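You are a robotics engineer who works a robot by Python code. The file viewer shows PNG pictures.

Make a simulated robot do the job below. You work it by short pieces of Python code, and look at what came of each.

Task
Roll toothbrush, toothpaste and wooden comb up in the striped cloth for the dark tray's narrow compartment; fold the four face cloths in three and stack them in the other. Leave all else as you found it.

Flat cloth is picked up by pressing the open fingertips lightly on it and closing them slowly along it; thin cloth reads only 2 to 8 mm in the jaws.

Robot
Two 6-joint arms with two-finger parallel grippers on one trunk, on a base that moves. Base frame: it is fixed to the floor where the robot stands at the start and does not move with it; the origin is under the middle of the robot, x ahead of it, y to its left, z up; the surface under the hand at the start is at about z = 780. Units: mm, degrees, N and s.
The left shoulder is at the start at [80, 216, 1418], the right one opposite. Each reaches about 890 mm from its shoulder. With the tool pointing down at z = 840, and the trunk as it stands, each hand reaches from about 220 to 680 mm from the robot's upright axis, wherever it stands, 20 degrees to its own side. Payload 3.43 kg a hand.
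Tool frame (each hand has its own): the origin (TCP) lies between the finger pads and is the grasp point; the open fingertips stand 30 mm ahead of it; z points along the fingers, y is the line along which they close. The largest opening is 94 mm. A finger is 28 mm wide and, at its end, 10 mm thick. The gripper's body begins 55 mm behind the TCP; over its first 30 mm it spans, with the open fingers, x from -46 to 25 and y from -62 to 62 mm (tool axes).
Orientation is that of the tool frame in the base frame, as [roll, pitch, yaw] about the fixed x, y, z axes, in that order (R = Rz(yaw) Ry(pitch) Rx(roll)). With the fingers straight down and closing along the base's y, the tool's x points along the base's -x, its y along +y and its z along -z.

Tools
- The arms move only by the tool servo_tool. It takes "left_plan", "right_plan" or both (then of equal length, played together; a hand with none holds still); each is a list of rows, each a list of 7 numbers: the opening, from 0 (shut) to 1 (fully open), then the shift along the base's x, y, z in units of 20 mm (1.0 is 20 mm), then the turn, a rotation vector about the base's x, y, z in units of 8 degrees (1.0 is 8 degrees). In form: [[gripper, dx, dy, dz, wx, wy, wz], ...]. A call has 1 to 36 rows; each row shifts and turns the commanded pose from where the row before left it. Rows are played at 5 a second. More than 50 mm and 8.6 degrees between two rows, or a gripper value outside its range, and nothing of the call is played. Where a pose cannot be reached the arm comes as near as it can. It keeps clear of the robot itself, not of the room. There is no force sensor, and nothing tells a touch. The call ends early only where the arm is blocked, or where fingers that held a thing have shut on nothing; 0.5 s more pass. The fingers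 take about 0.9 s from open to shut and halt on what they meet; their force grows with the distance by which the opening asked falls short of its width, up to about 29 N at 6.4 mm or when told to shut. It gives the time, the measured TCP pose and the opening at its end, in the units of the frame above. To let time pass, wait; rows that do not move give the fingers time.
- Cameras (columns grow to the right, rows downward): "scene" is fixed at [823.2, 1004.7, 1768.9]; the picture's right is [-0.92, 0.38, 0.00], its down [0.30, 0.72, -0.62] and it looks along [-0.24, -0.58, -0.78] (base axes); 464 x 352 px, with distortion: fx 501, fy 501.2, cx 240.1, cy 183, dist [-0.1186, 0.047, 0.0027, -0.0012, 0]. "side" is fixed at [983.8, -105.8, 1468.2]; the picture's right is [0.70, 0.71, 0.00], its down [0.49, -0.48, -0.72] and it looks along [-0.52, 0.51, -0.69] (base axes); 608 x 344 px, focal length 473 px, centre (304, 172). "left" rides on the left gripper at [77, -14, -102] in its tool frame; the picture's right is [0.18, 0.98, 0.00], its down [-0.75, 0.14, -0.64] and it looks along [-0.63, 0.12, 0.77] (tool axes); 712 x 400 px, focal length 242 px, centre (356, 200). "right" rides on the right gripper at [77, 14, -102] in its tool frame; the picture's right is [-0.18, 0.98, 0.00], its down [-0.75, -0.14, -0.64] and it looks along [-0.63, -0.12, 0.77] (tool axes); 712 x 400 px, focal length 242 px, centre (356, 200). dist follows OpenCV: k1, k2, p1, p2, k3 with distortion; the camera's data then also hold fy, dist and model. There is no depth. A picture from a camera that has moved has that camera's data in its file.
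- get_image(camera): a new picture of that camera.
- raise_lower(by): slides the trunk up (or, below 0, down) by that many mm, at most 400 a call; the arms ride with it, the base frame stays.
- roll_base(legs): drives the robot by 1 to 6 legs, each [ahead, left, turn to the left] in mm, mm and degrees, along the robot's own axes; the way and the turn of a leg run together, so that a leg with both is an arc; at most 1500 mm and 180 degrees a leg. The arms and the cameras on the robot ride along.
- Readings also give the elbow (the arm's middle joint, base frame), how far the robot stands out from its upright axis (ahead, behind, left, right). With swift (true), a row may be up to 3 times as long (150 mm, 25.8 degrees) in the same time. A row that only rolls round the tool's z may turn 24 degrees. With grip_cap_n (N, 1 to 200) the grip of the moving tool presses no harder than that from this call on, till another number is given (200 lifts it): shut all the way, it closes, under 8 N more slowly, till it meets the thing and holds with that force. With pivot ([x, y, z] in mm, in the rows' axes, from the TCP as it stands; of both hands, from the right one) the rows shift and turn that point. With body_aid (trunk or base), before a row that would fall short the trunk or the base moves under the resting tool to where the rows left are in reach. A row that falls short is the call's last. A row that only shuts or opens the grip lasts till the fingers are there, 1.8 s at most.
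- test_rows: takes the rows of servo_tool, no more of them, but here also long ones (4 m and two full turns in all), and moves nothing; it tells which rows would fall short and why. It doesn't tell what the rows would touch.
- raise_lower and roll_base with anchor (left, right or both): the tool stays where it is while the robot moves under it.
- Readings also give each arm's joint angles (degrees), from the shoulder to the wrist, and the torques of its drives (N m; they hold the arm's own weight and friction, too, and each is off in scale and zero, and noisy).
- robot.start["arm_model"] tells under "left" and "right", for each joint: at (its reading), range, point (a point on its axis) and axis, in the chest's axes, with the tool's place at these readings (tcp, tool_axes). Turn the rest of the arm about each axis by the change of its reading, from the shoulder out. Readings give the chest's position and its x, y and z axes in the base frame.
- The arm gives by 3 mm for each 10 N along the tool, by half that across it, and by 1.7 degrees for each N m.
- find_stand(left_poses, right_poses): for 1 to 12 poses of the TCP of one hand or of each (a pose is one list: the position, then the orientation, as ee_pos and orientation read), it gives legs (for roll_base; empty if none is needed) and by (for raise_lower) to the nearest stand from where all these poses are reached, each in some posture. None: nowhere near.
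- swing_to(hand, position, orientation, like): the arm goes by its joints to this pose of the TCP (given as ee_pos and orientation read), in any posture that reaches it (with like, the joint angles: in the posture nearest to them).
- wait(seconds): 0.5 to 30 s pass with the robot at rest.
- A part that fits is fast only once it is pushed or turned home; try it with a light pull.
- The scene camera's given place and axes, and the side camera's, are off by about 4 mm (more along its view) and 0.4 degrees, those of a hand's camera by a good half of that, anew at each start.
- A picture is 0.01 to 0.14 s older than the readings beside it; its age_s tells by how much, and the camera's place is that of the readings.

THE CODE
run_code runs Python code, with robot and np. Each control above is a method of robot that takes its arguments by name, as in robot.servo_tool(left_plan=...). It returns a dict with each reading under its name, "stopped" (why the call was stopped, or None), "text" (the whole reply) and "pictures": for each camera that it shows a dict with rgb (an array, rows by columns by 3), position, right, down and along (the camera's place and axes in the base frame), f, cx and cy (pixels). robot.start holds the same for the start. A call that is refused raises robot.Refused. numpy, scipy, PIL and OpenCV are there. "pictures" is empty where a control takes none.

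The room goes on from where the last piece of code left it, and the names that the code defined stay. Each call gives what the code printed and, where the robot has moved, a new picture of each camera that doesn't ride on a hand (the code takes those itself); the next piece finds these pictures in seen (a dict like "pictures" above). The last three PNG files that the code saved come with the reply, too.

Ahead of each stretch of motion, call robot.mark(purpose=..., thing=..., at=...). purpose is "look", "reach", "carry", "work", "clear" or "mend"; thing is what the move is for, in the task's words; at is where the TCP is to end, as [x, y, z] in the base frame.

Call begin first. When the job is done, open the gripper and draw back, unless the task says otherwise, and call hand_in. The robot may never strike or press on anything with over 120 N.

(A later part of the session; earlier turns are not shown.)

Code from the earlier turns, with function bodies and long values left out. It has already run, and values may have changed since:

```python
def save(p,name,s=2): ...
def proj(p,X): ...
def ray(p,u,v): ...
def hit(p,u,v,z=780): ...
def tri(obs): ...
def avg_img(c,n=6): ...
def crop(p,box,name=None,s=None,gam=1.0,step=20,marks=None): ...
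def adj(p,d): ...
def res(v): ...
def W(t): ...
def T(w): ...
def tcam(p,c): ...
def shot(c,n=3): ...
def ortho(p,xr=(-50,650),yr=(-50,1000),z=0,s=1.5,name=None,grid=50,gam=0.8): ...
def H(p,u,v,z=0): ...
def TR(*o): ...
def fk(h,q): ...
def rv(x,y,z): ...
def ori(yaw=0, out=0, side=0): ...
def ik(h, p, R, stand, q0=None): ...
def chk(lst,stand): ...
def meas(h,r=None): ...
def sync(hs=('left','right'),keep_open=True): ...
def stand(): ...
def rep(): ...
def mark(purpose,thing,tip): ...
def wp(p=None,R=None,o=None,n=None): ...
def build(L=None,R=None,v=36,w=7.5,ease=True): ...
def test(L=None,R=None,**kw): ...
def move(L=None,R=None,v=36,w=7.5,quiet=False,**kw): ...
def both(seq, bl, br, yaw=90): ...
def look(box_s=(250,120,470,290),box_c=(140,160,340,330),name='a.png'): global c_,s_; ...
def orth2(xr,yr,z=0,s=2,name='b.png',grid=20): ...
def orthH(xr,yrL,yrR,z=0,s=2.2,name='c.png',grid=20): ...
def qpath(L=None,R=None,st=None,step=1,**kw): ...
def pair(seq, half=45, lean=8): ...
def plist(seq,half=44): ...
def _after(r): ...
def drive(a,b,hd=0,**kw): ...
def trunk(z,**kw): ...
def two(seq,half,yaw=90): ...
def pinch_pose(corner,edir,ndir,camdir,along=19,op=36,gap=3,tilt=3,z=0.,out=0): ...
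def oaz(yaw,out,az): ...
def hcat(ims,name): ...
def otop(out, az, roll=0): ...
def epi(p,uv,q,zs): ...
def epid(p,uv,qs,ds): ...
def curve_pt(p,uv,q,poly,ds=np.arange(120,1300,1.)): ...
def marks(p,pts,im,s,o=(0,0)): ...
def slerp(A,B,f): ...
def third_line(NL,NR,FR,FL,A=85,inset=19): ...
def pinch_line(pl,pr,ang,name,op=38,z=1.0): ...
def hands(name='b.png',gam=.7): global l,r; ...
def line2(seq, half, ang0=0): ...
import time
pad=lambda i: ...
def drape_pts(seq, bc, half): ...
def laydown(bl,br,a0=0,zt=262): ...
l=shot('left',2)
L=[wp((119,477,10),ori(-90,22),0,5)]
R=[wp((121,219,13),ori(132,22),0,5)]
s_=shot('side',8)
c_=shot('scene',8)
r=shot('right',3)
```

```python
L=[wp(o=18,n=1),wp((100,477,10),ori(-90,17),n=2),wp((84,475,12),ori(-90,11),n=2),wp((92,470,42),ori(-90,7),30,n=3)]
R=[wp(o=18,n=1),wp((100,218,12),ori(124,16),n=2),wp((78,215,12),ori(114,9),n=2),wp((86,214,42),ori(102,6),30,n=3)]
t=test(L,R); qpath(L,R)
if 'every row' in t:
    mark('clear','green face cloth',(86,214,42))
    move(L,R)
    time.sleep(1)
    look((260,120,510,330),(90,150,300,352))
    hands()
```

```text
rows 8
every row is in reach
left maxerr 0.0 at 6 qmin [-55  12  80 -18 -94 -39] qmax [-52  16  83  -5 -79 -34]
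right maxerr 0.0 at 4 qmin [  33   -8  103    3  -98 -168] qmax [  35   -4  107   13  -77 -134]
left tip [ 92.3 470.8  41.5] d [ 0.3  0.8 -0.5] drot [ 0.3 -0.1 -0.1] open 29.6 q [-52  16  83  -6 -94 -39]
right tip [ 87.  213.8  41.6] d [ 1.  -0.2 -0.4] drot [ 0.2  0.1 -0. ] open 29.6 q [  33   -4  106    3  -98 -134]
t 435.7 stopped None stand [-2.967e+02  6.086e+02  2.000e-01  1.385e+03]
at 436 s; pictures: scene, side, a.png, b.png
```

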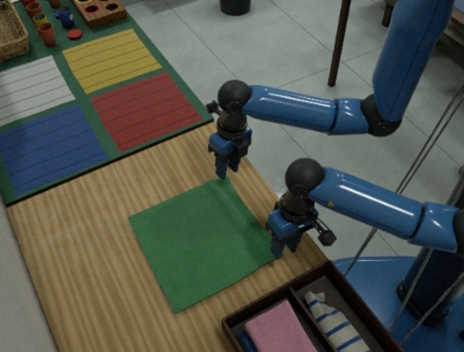

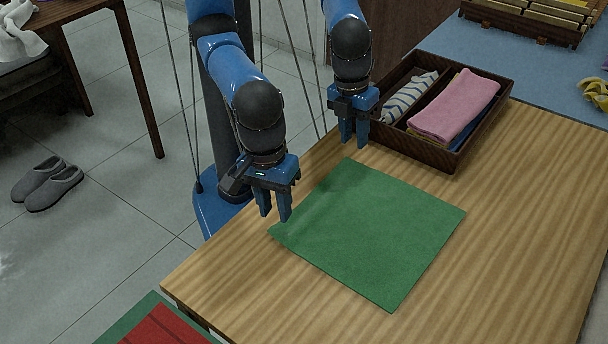

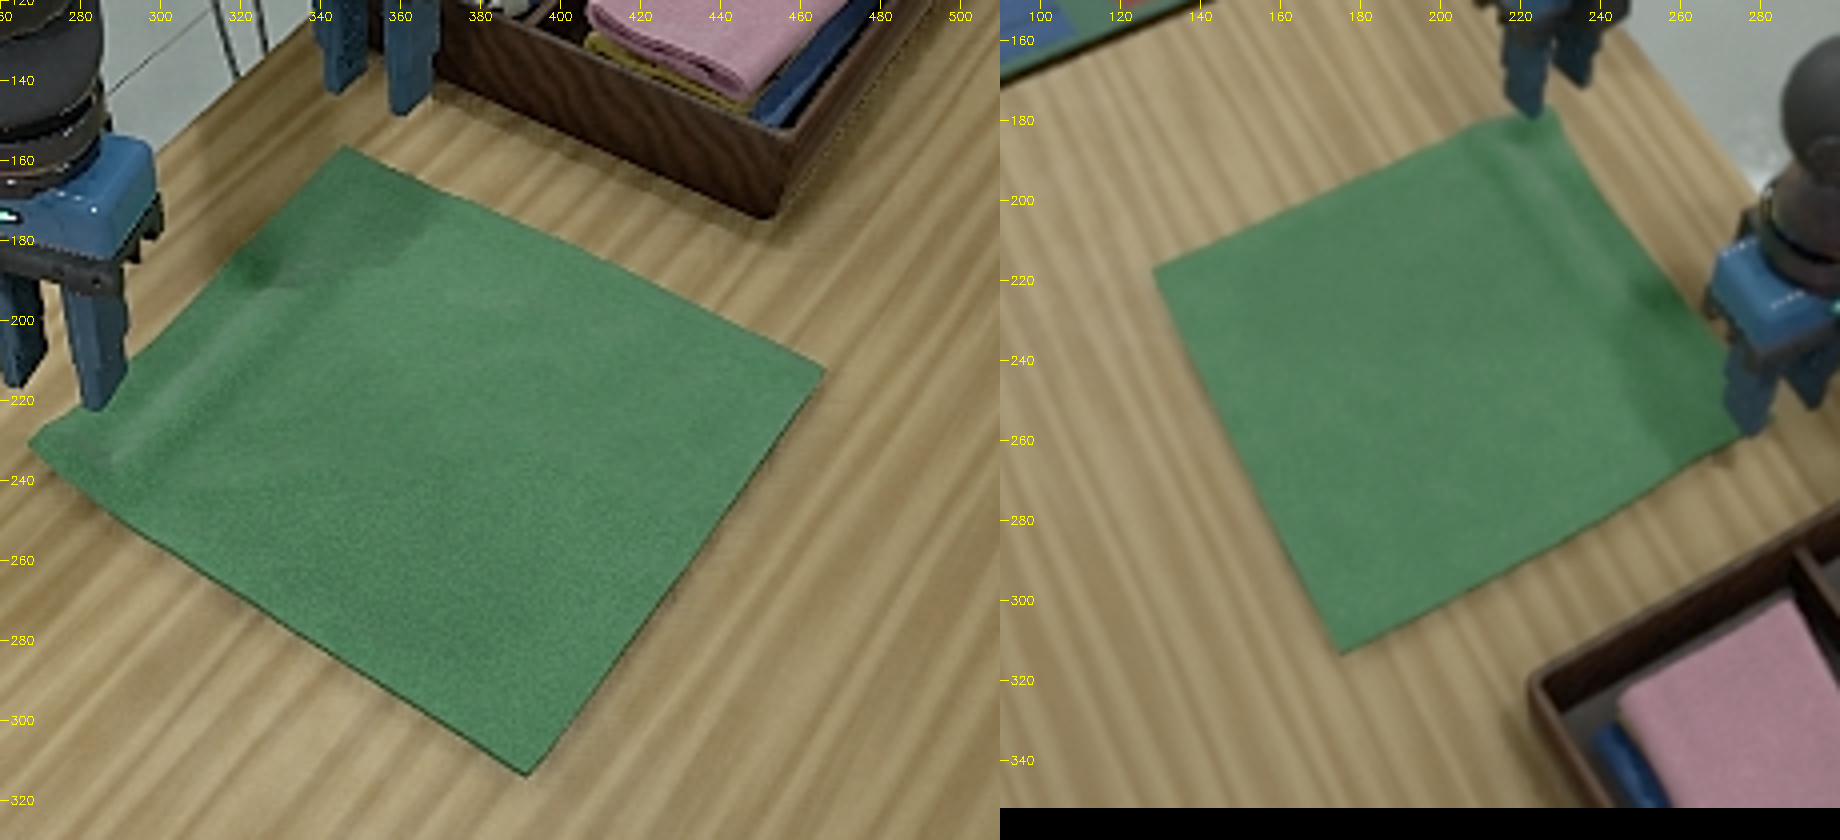

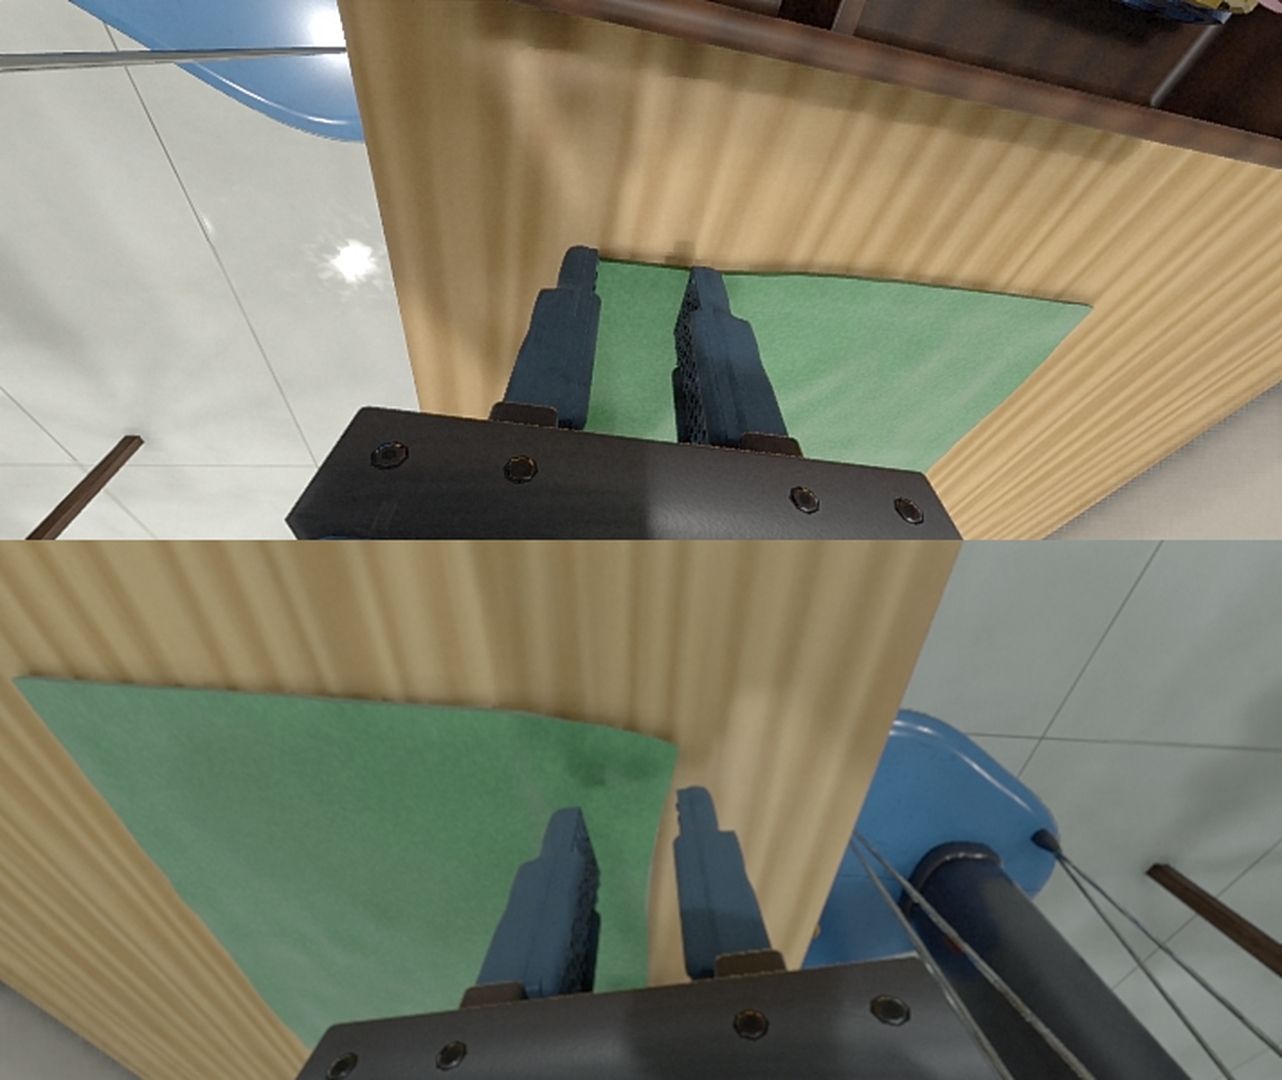

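```python
orthH((40,380),(380,520),(150,300),z=2,s=3,name='c.png')
print('side',[H(s_,*p,2) for p in ((346,156.5),(466,212),(391,314),(266.5,230.5))])
print('r',H(r,676/1.8,(744-540)/1.8,2),H(r,15/1.8,(678-540)/1.8,2),'l',H(l,1092/1.8,305/1.8,2),H(l,600/1.8,260/1.8,2))
```

```text
side [array([ 78.5, 461.7,   2. ]), array([353.7, 465. ,   2. ]), array([343.3, 184.9,   2. ]), array([ 72.1, 197.7,   2. ])]
r [ 78.2 197.5   2. ] [352.8 187.6   2. ] l [355.2 462.7   2. ] [ 81.  458.2   2. ]
at 436 s; pictures: c.png
```

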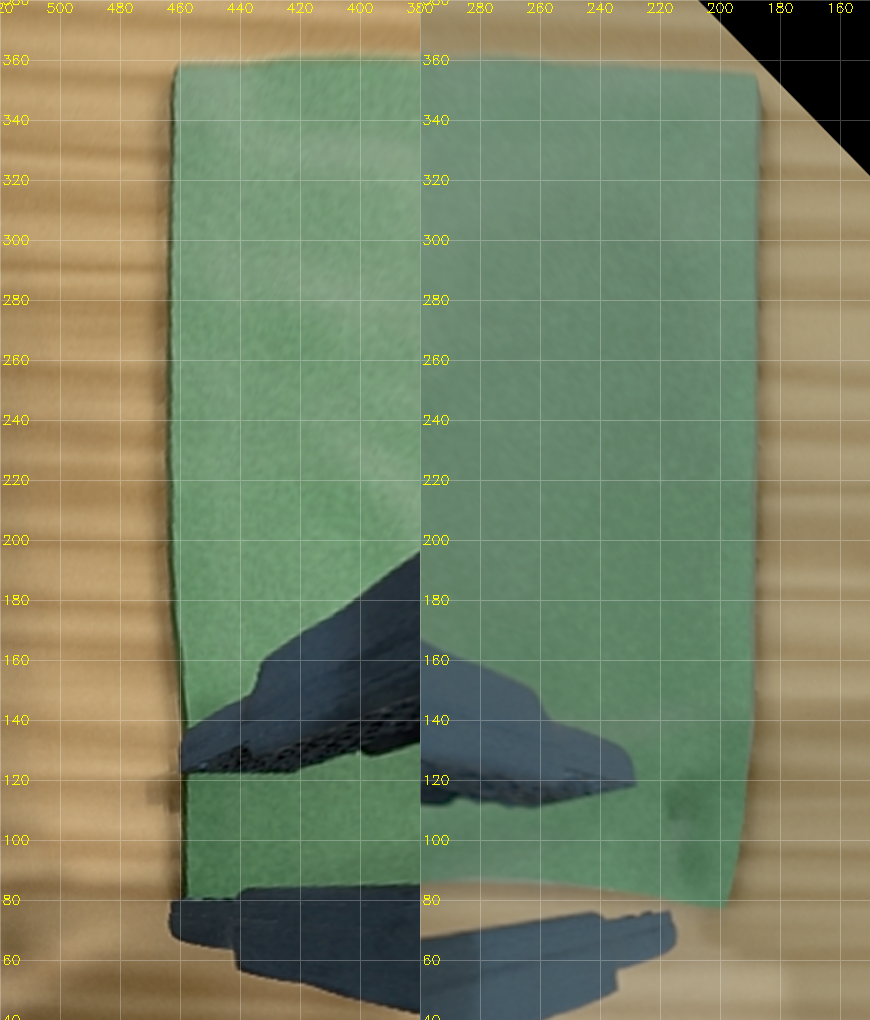

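```python
pl=np.array([168,442.]);pr=np.array([164.5,208.5]);ang=-0.9
L=[wp((*pl,27),ori(-90+ang),41,4)];R=[wp((*pr,27),ori(90+ang),41,4)]
t=test(L,R)
if 'every row' in t:
    mark('reach','green face cloth',(*pl,1.3))
    move(L,R)
    hands()
    orthH((40,380),(380,520),(150,300),z=2,s=3,name='c.png')
```

```text
rows 4
every row is in reach
left tip [168.7 442.1  26.7] d [ 0.7  0.1 -0.3] drot [ 0.3 -0.2 -0.2] open 41.0 q [-45  33  53   0 -86 -46]
right tip [165.9 208.9  26.8] d [ 1.4  0.4 -0.2] drot [ 0.3 -0.  -0.2] open 41.3 q [  26   11   87    0  -98 -115]
t 437.6 stopped None stand [-2.966e+02  6.085e+02  2.000e-01  1.385e+03]
at 438 s; pictures: scene, side, b.png, c.png
```

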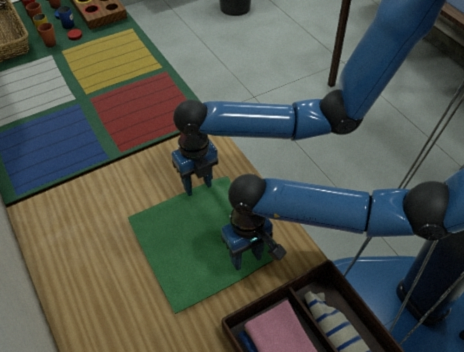

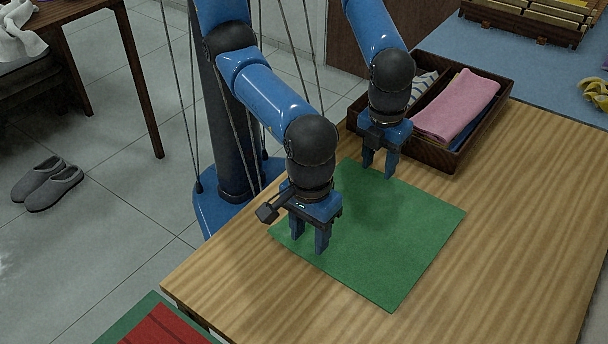

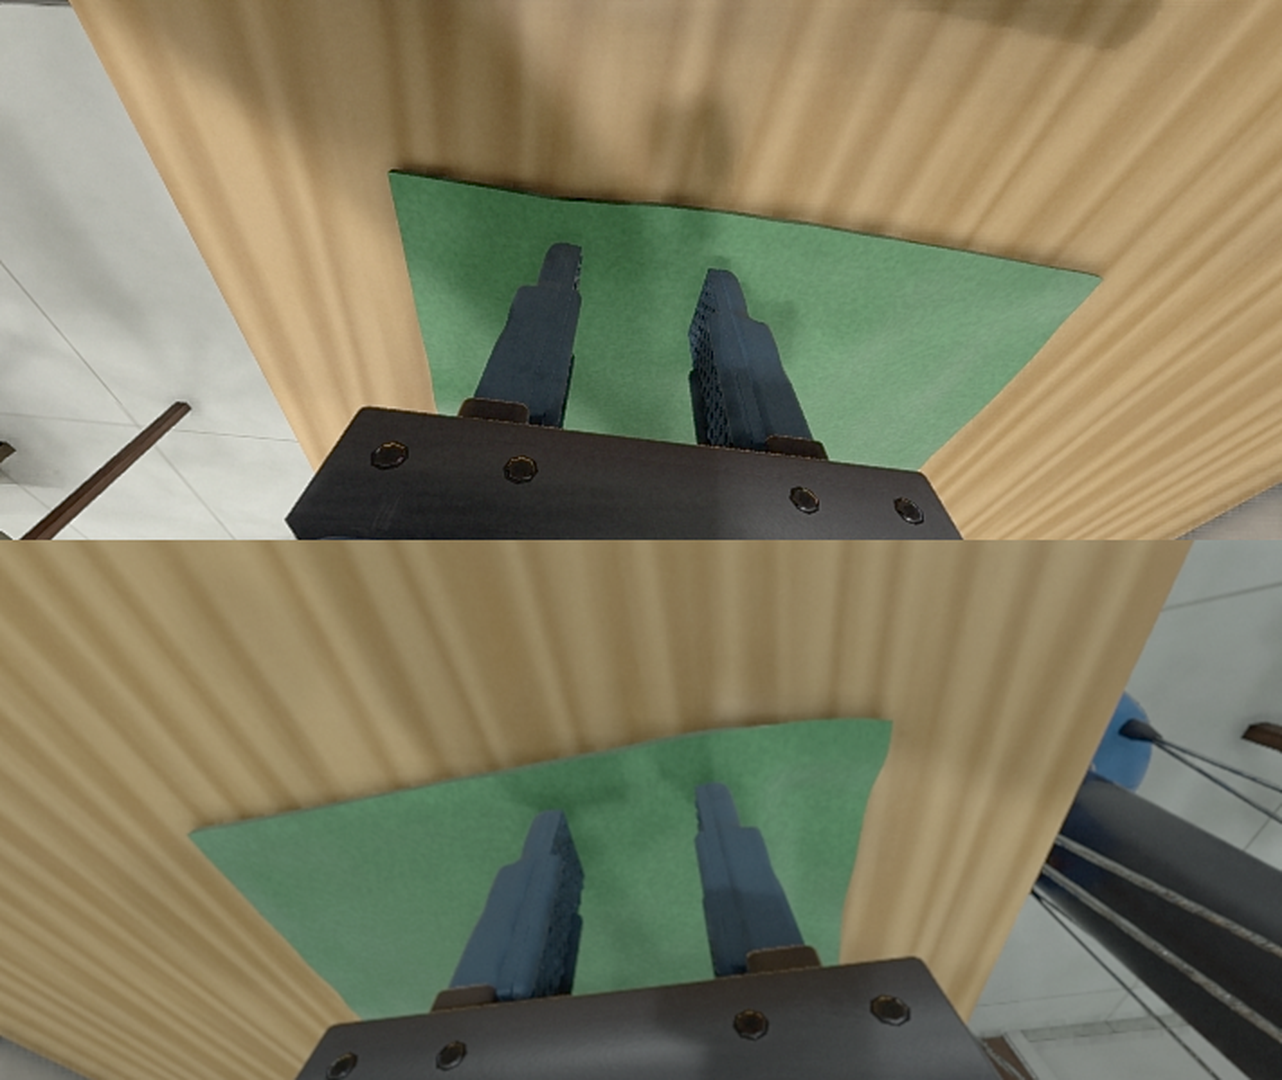

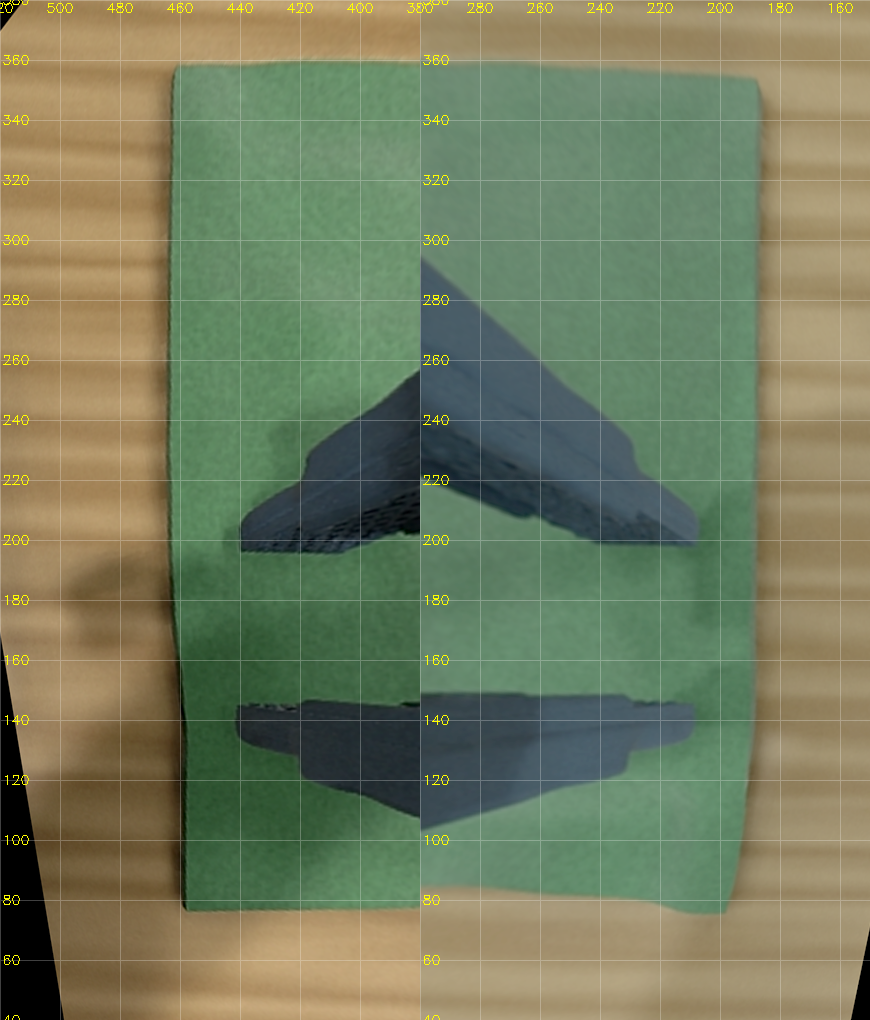

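```python
pl=np.array([167,442.]);pr=np.array([163.3,208.3])
move([wp((*pl,9),ori(-90+ang),41,2),wp((*pl,1.3),n=2)],[wp((*pr,9),ori(90+ang),41,2),wp((*pr,1.6),n=2)])
mark('work','green face cloth',(*pl,1.5))
move([wp((*pl,1.5),o=0,n=6),wp(n=1)],[wp((*pr,1.8),o=0,n=6),wp(n=1)])
half=np.linalg.norm(pl-pr)/2-0.5; print(half)
hands()
look((260,120,510,330),(90,150,300,352))
```

```text
left tip [167.6 442.7   3.2] d [0.6 0.7 1.9] drot [ 0.2 -0.2 -0.2] open 41.0 q [-45  34  46   0 -80 -46]
right tip [164.6 208.4   3.7] d [1.3 0.1 2.1] drot [ 0.2 -0.1 -0.2] open 40.2 q [  26   11   82    0  -94 -115]
t 439.0 stopped None stand [-2.9810e+02  6.0950e+02  2.0000e-01  1.3851e+03]
left tip [167.5 442.2   3.4] d [0.5 0.2 1.9] drot [ 0.2 -0.1 -0.2] open 9.0 q [-45  35  46   0 -80 -46]
right tip [164.1 208.3   4. ] d [0.8 0.  2.2] drot [ 0.1 -0.3 -0.2] open 6.6 q [  26   11   83    0  -93 -115]
t 447.5 stopped None stand [-2.9830e+02  6.0930e+02  2.0000e-01  1.3851e+03]
116.36464392621063
at 448 s; pictures: scene, side, b.png, a.png
```

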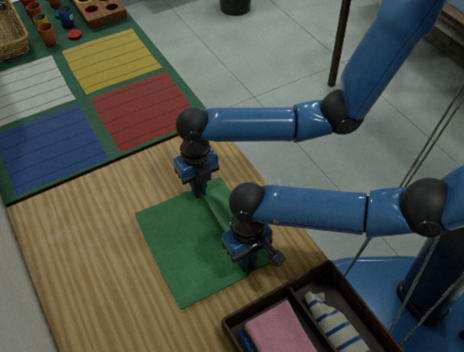

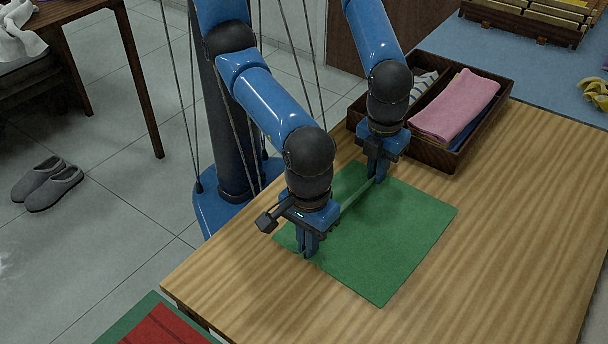

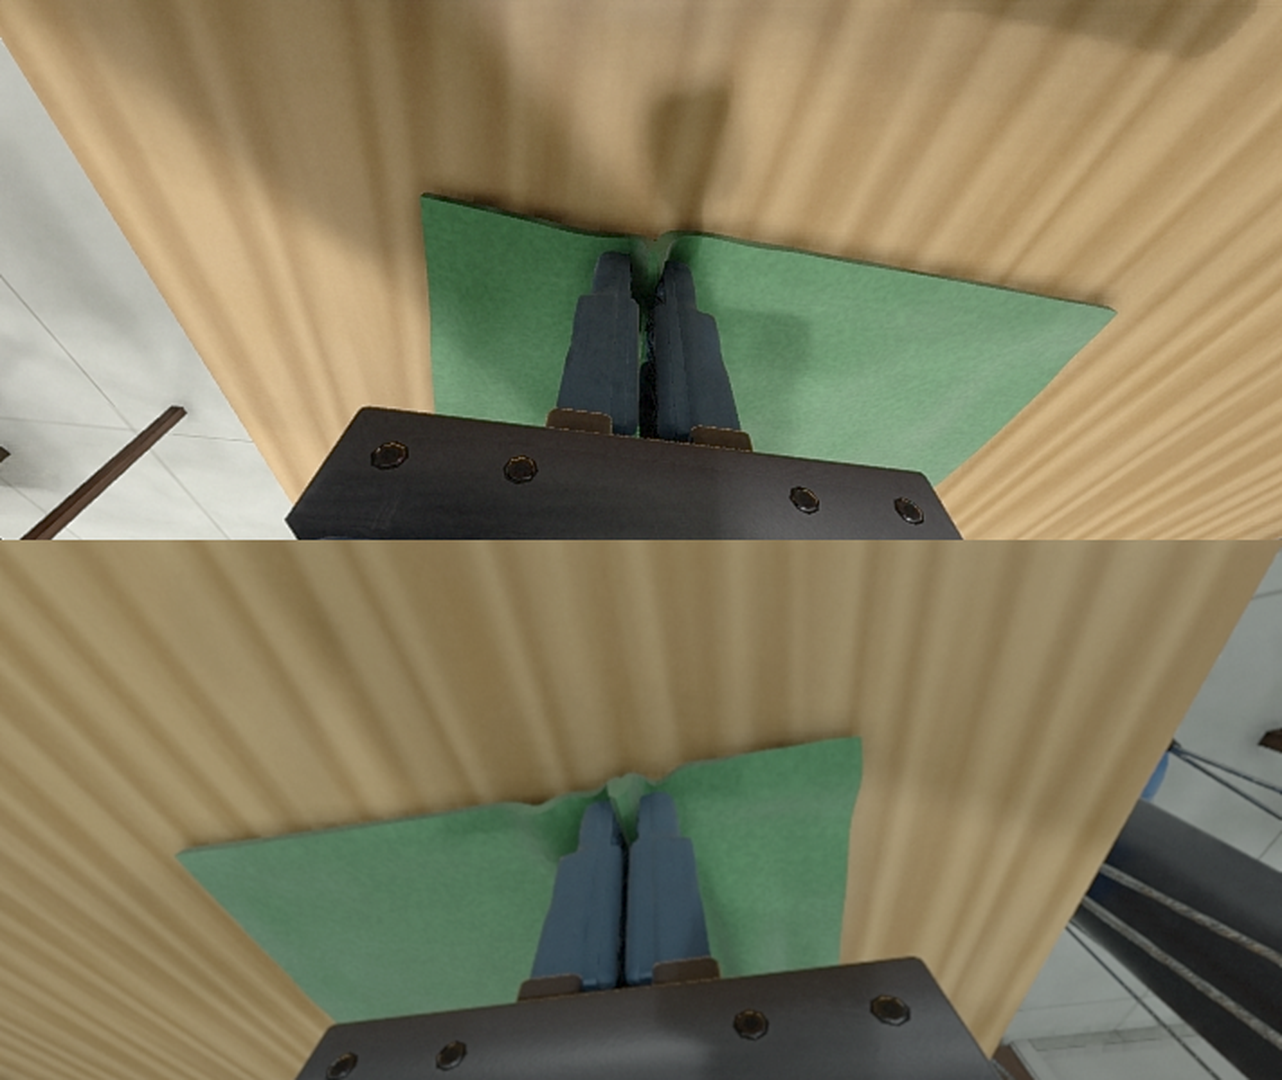

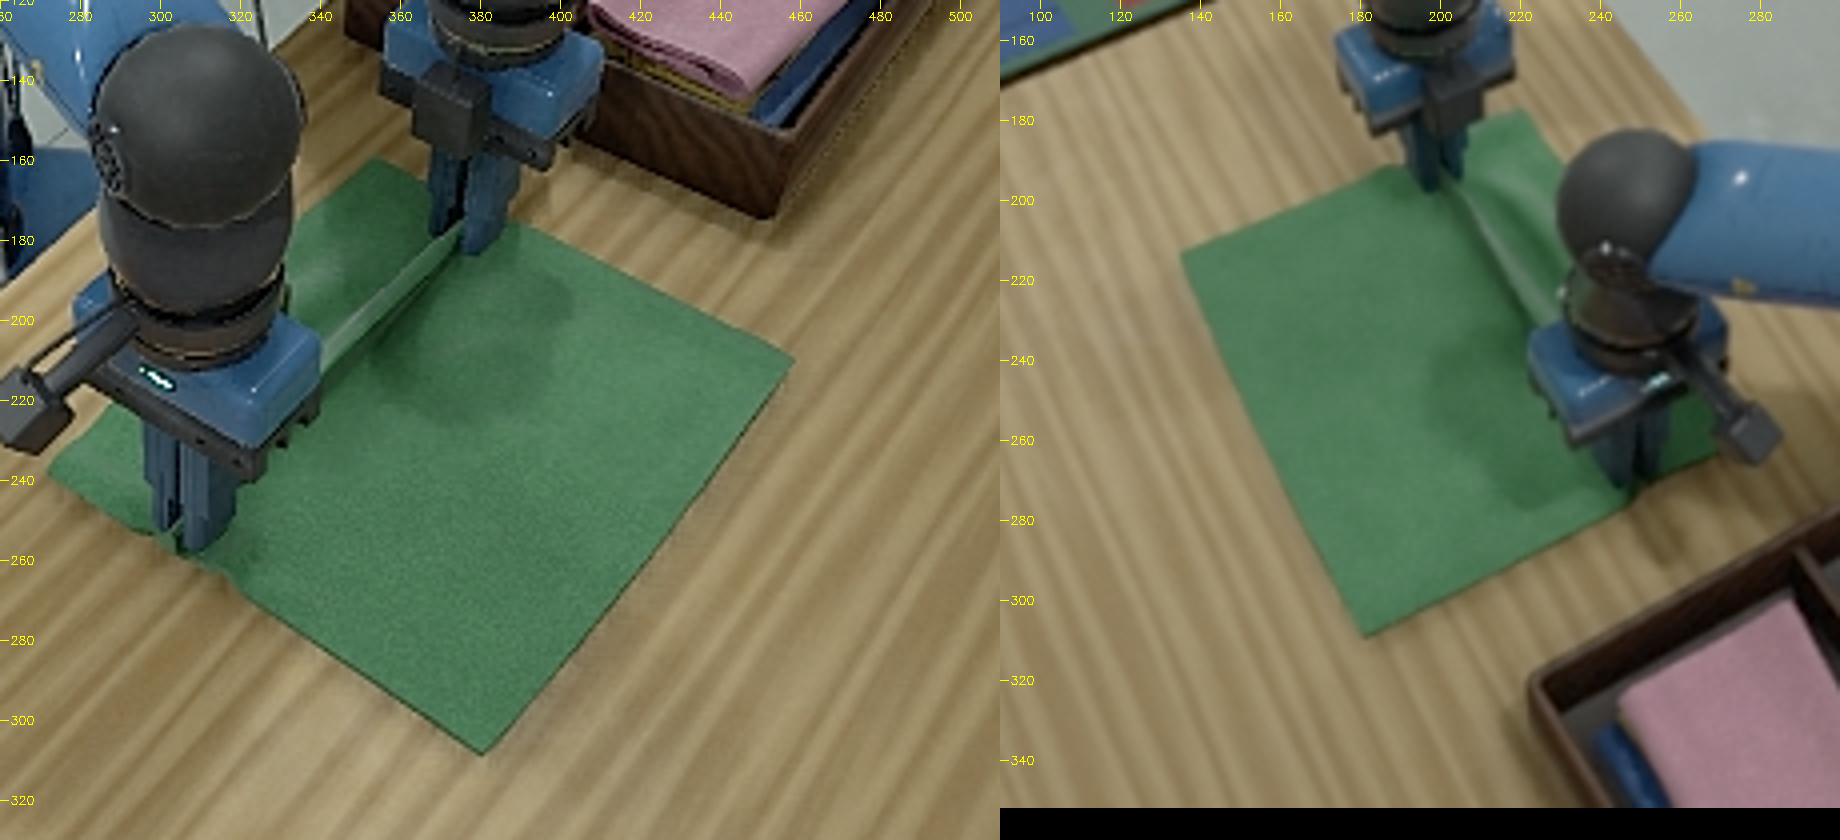

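```python
s_=shot('side',8);c_=shot('scene',8)
hcat([crop(s_,(395,55,515,165),s=8,gam=.7,step=10),crop(c_,(230,280,350,352),s=8,gam=.6,step=10)],'a.png')
ac,bc=(pl+pr)/2
L,R=line2([(ac,bc,35,3,0,2,ang),(205,bc+5,140,14,0,3,ang/2),(222,390,250,25,0,3,0),(205,550,280,28,0,4),(160,714,275,30,0,5)],half)
t=test(L,R); qpath(L,R)
```

```text
rows 20
every row is in reach
left maxerr 1.3 at 15 qmin [ -46    1   51  -18 -115  -91] qmax [  1  33 143   1 -83 -45]
right maxerr 2.4 at 13 qmin [ -38    8   86  -20 -115 -116] qmax [ 27  13 134   9 -95 -65]
at 448 s; pictures: scene, side, a.png
```

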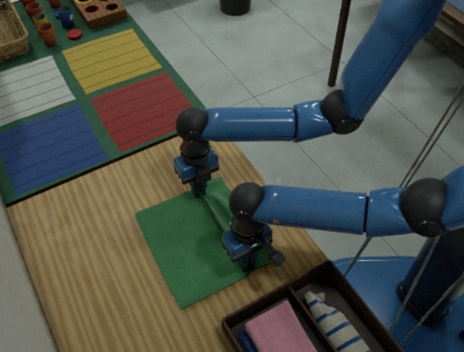

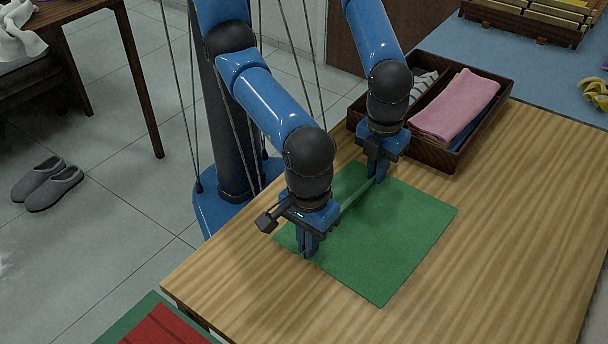

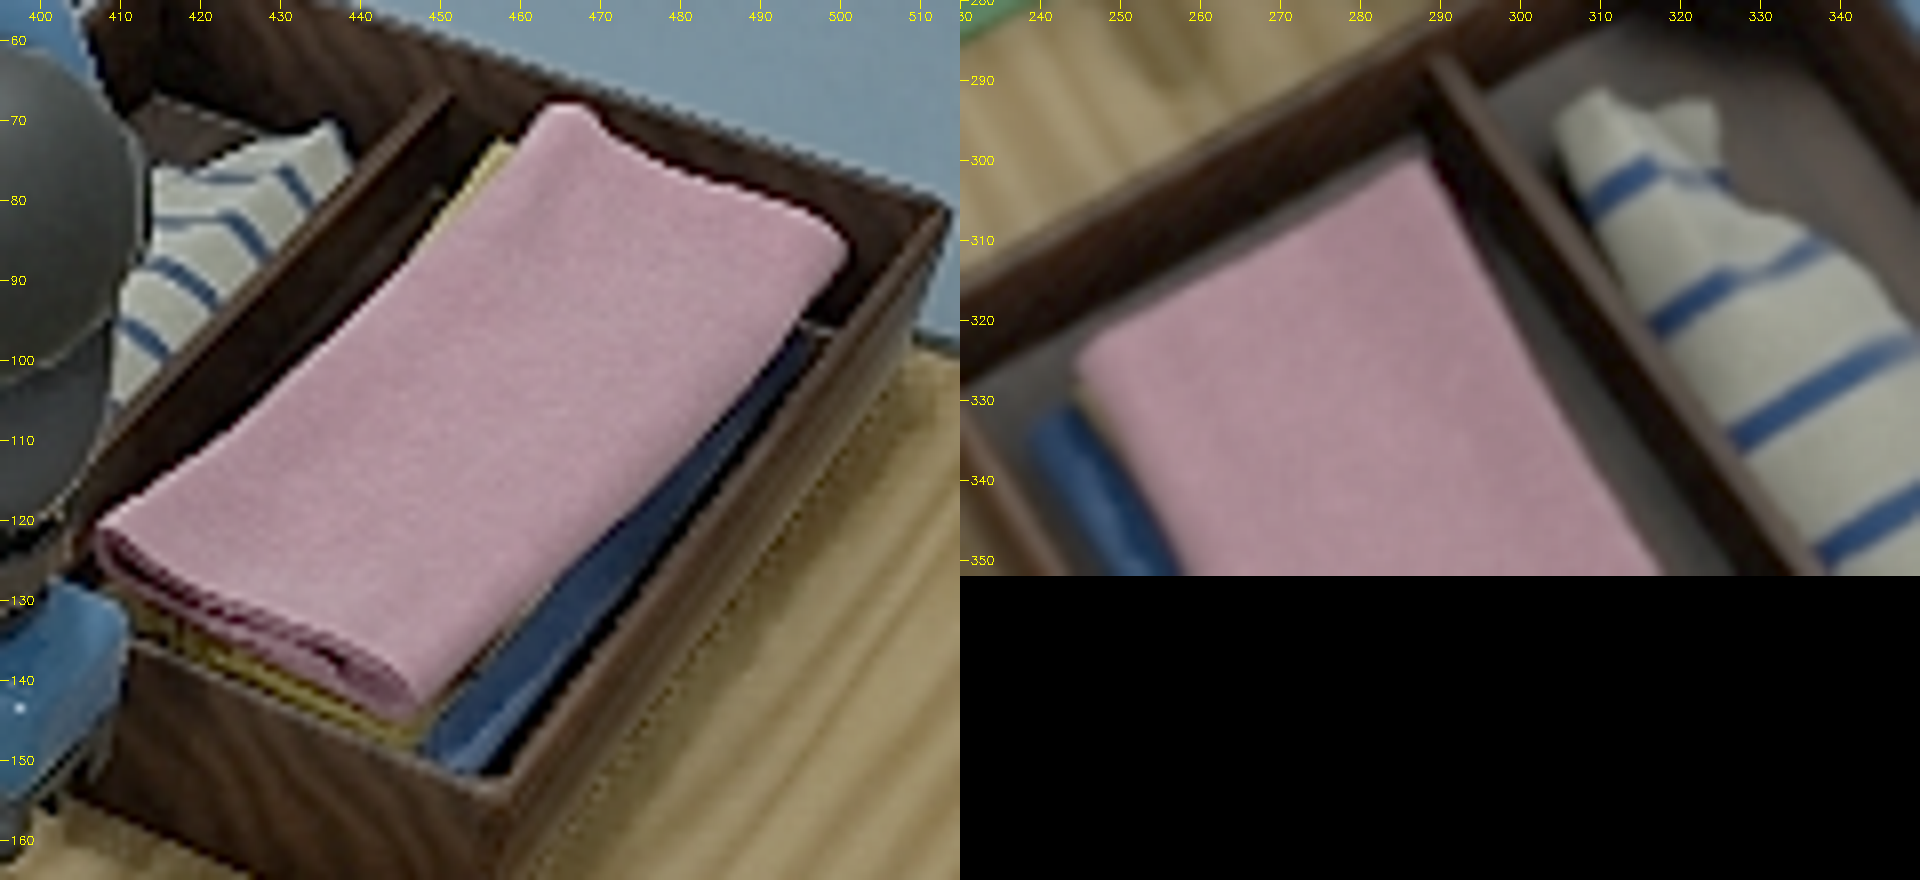

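```python
print(TR((s_,408.5,120.5),(c_,287,299.5)))
print(TR((s_,446,141),(c_,246,324.5)))
print('rim',TR((s_,457,153.5),(c_,223,319)))
for z in (55,62,70,76): print(z,H(s_,465,68,z),H(s_,408.5,120,z),H(s_,437,96,z),H(s_,500,84,z),H(s_,446,141,z))
for zz,out in ((280,30),(275,32),(275,34)):
    L,R=line2([(ac,bc,35,3,0,2,ang),(205,bc+5,140,14,0,3,ang/2),(225,390,250,26,0,3,0),(205,550,zz,out,0,4),(160,714,275,out,0,5)],half)
    t=test(L,R); qpath(L,R)
```

```text
(array([158.7, 577.4,  67.2]), array([0.9, 0.9]))
(array([251.3, 575.7,  55.3]), array([1.4, 1.4]))
rim (array([286.6, 545.1,  61.4]), array([0.4, 0.4]))
55 [167.  874.9  55. ] [152.9 594.2  55. ] [163.5 717.4  55. ] [264.4 856.4  55. ] [249.8 576.5  55. ]
62 [170.3 862.9  62. ] [156.3 585.3  62. ] [166.8 707.2  62. ] [266.6 844.6  62. ] [252.1 567.8  62. ]
70 [174.  849.2  70. ] [160.2 575.1  70. ] [170.5 695.5  70. ] [269.1 831.1  70. ] [254.8 557.8  70. ]
76 [176.8 839.   76. ] [163.1 567.5  76. ] [173.4 686.7  76. ] [270.9 821.1  76. ] [256.8 550.4  76. ]
rows 20
every row is in reach
left maxerr 0.0 at 16 qmin [ -46    1   51  -18 -114  -91] qmax [  1  33 143   1 -83 -45]
right maxerr 0.5 at 19 qmin [ -38    8   86  -20 -115 -116] qmax [ 27  13 135   9 -95 -65]
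rows 20
every row is in reach
left maxerr 0.0 at 16 qmin [ -46    0   51  -19 -111  -91] qmax [  1  33 144   1 -83 -45]
right maxerr 0.0 at 12 qmin [ -39    6   86  -21 -113 -116] qmax [ 27  13 136   9 -95 -64]
rows 20
every row is in reach
left maxerr 0.0 at 16 qmin [ -46   -2   51  -19 -109  -91] qmax [  1  33 144   1 -83 -45]
right maxerr 0.0 at 3 qmin [ -39    4   86  -22 -111 -116] qmax [ 27  13 136   9 -95 -64]
at 448 s; pictures: scene, side
```

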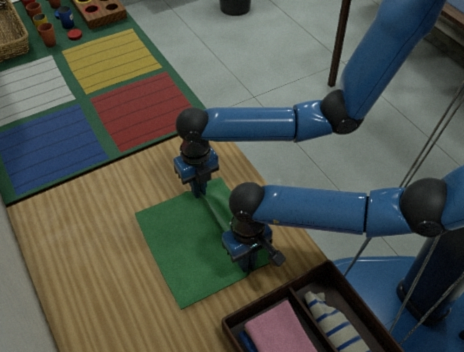

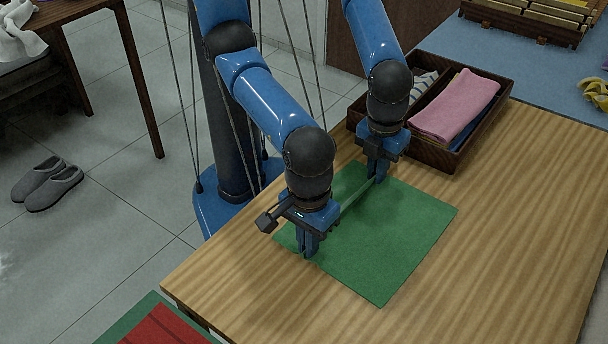

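```python
L,R=line2([(ac,bc,35,3,0,2,ang),(205,bc+5,140,14,0,3,ang/2),(225,380,256,27,0,4,0),(205,550,276,31,0,5),(158,714,268,31,0,6)],half)
t=test(L,R); qpath(L,R)
if 'every row' in t:
    mark('carry','green face cloth',(158,714+half,268))
    move(L,R)
    time.sleep(3)
    look((340,0,540,180),(200,180,420,352))
    hands()
```

```text
rows 21
every row is in reach
left maxerr 0.0 at 10 qmin [ -46   -1   51  -19 -112  -91] qmax [  1  33 143   1 -83 -45]
right maxerr 0.0 at 16 qmin [ -38    7   86  -20 -113 -116] qmax [ 27  14 135  10 -95 -64]
left tip [158.4 830.7 267.9] d [ 0.4  0.4 -0.1] drot [ 0.1 -0.1 -0.1] open 6.2 q [   2   -1  143    1 -111  -91]
right tip [158.9 597.4 267.7] d [ 0.9 -0.2 -0.3] drot [-0.   0.3  0.3] open 5.9 q [ -39    9  131  -20 -113  -64]
t 452.3 stopped None stand [-2.968e+02  6.085e+02  2.000e-01  1.385e+03]
at 455 s; pictures: scene, side, a.png, b.png
```

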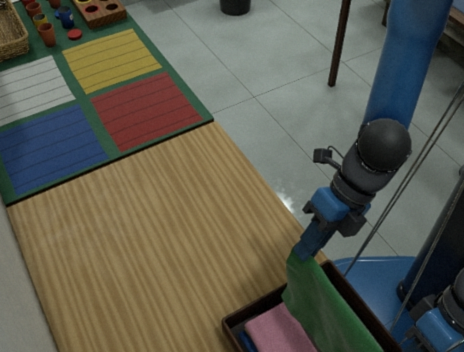

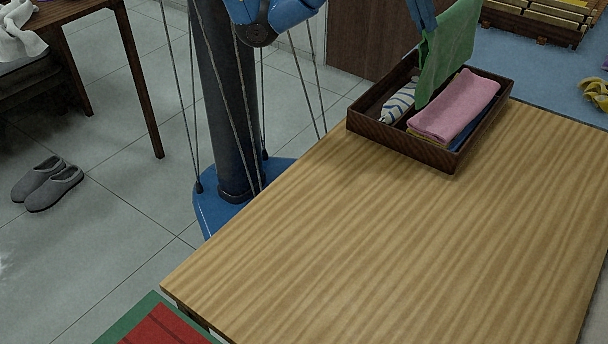

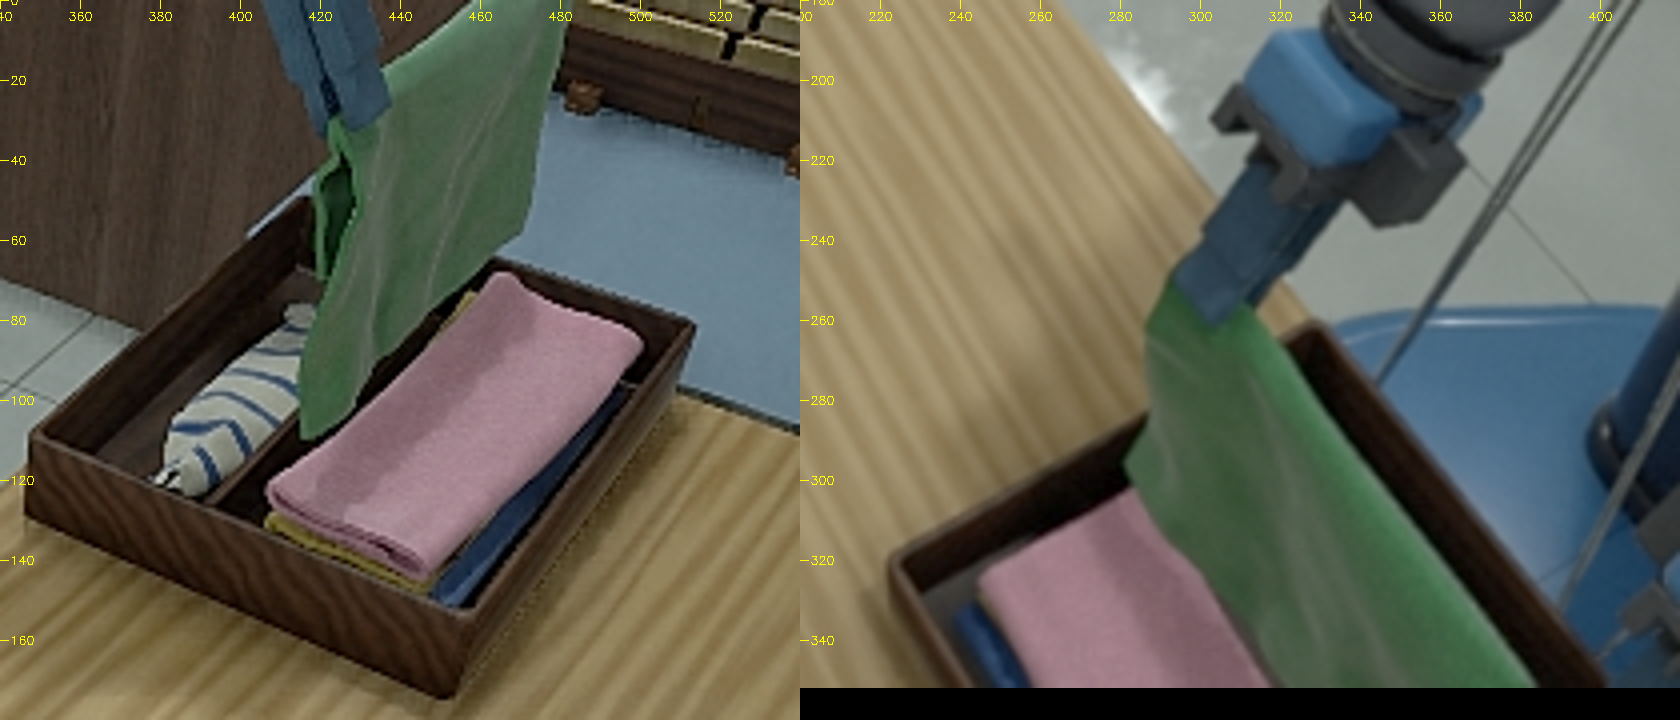

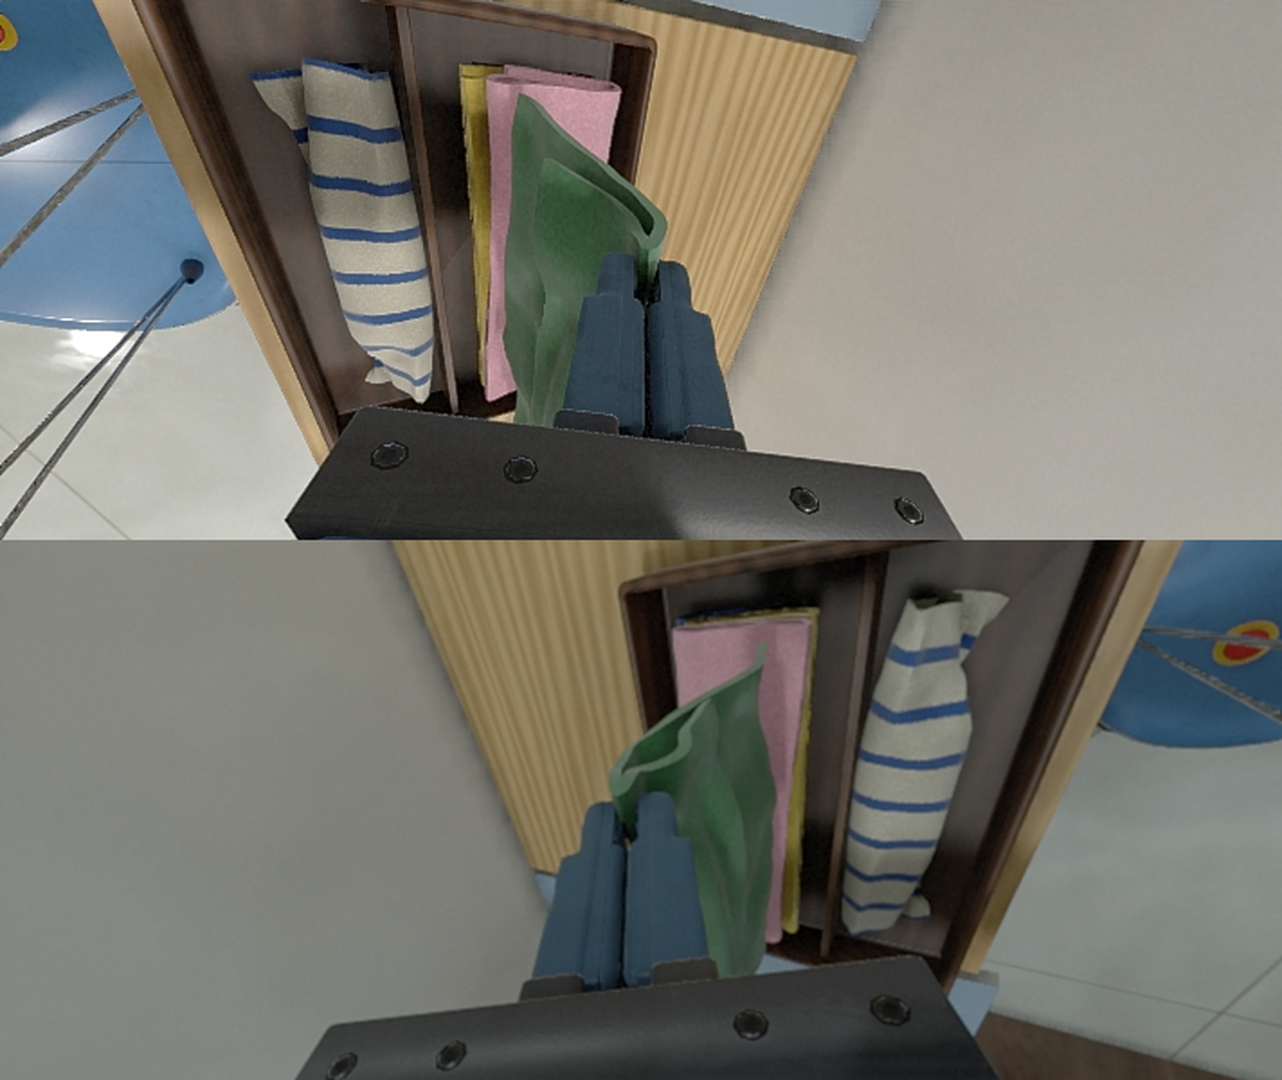

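```python
s_=shot('side',8);c_=shot('scene',8);l=shot('left',3);r=shot('right',3)
hcat([crop(s_,(400,20,510,150),s=7,gam=.7,step=10),crop(l,(240,20,390,160),s=6,gam=.7,step=10)],'a.png')
hcat([crop(r,(330,20,480,170),s=6,gam=.6,step=10),crop(c_,(235,240,335,352),s=8,gam=.6,step=10)],'b.png')
```

```text
at 455 s; pictures: a.png, b.png
```

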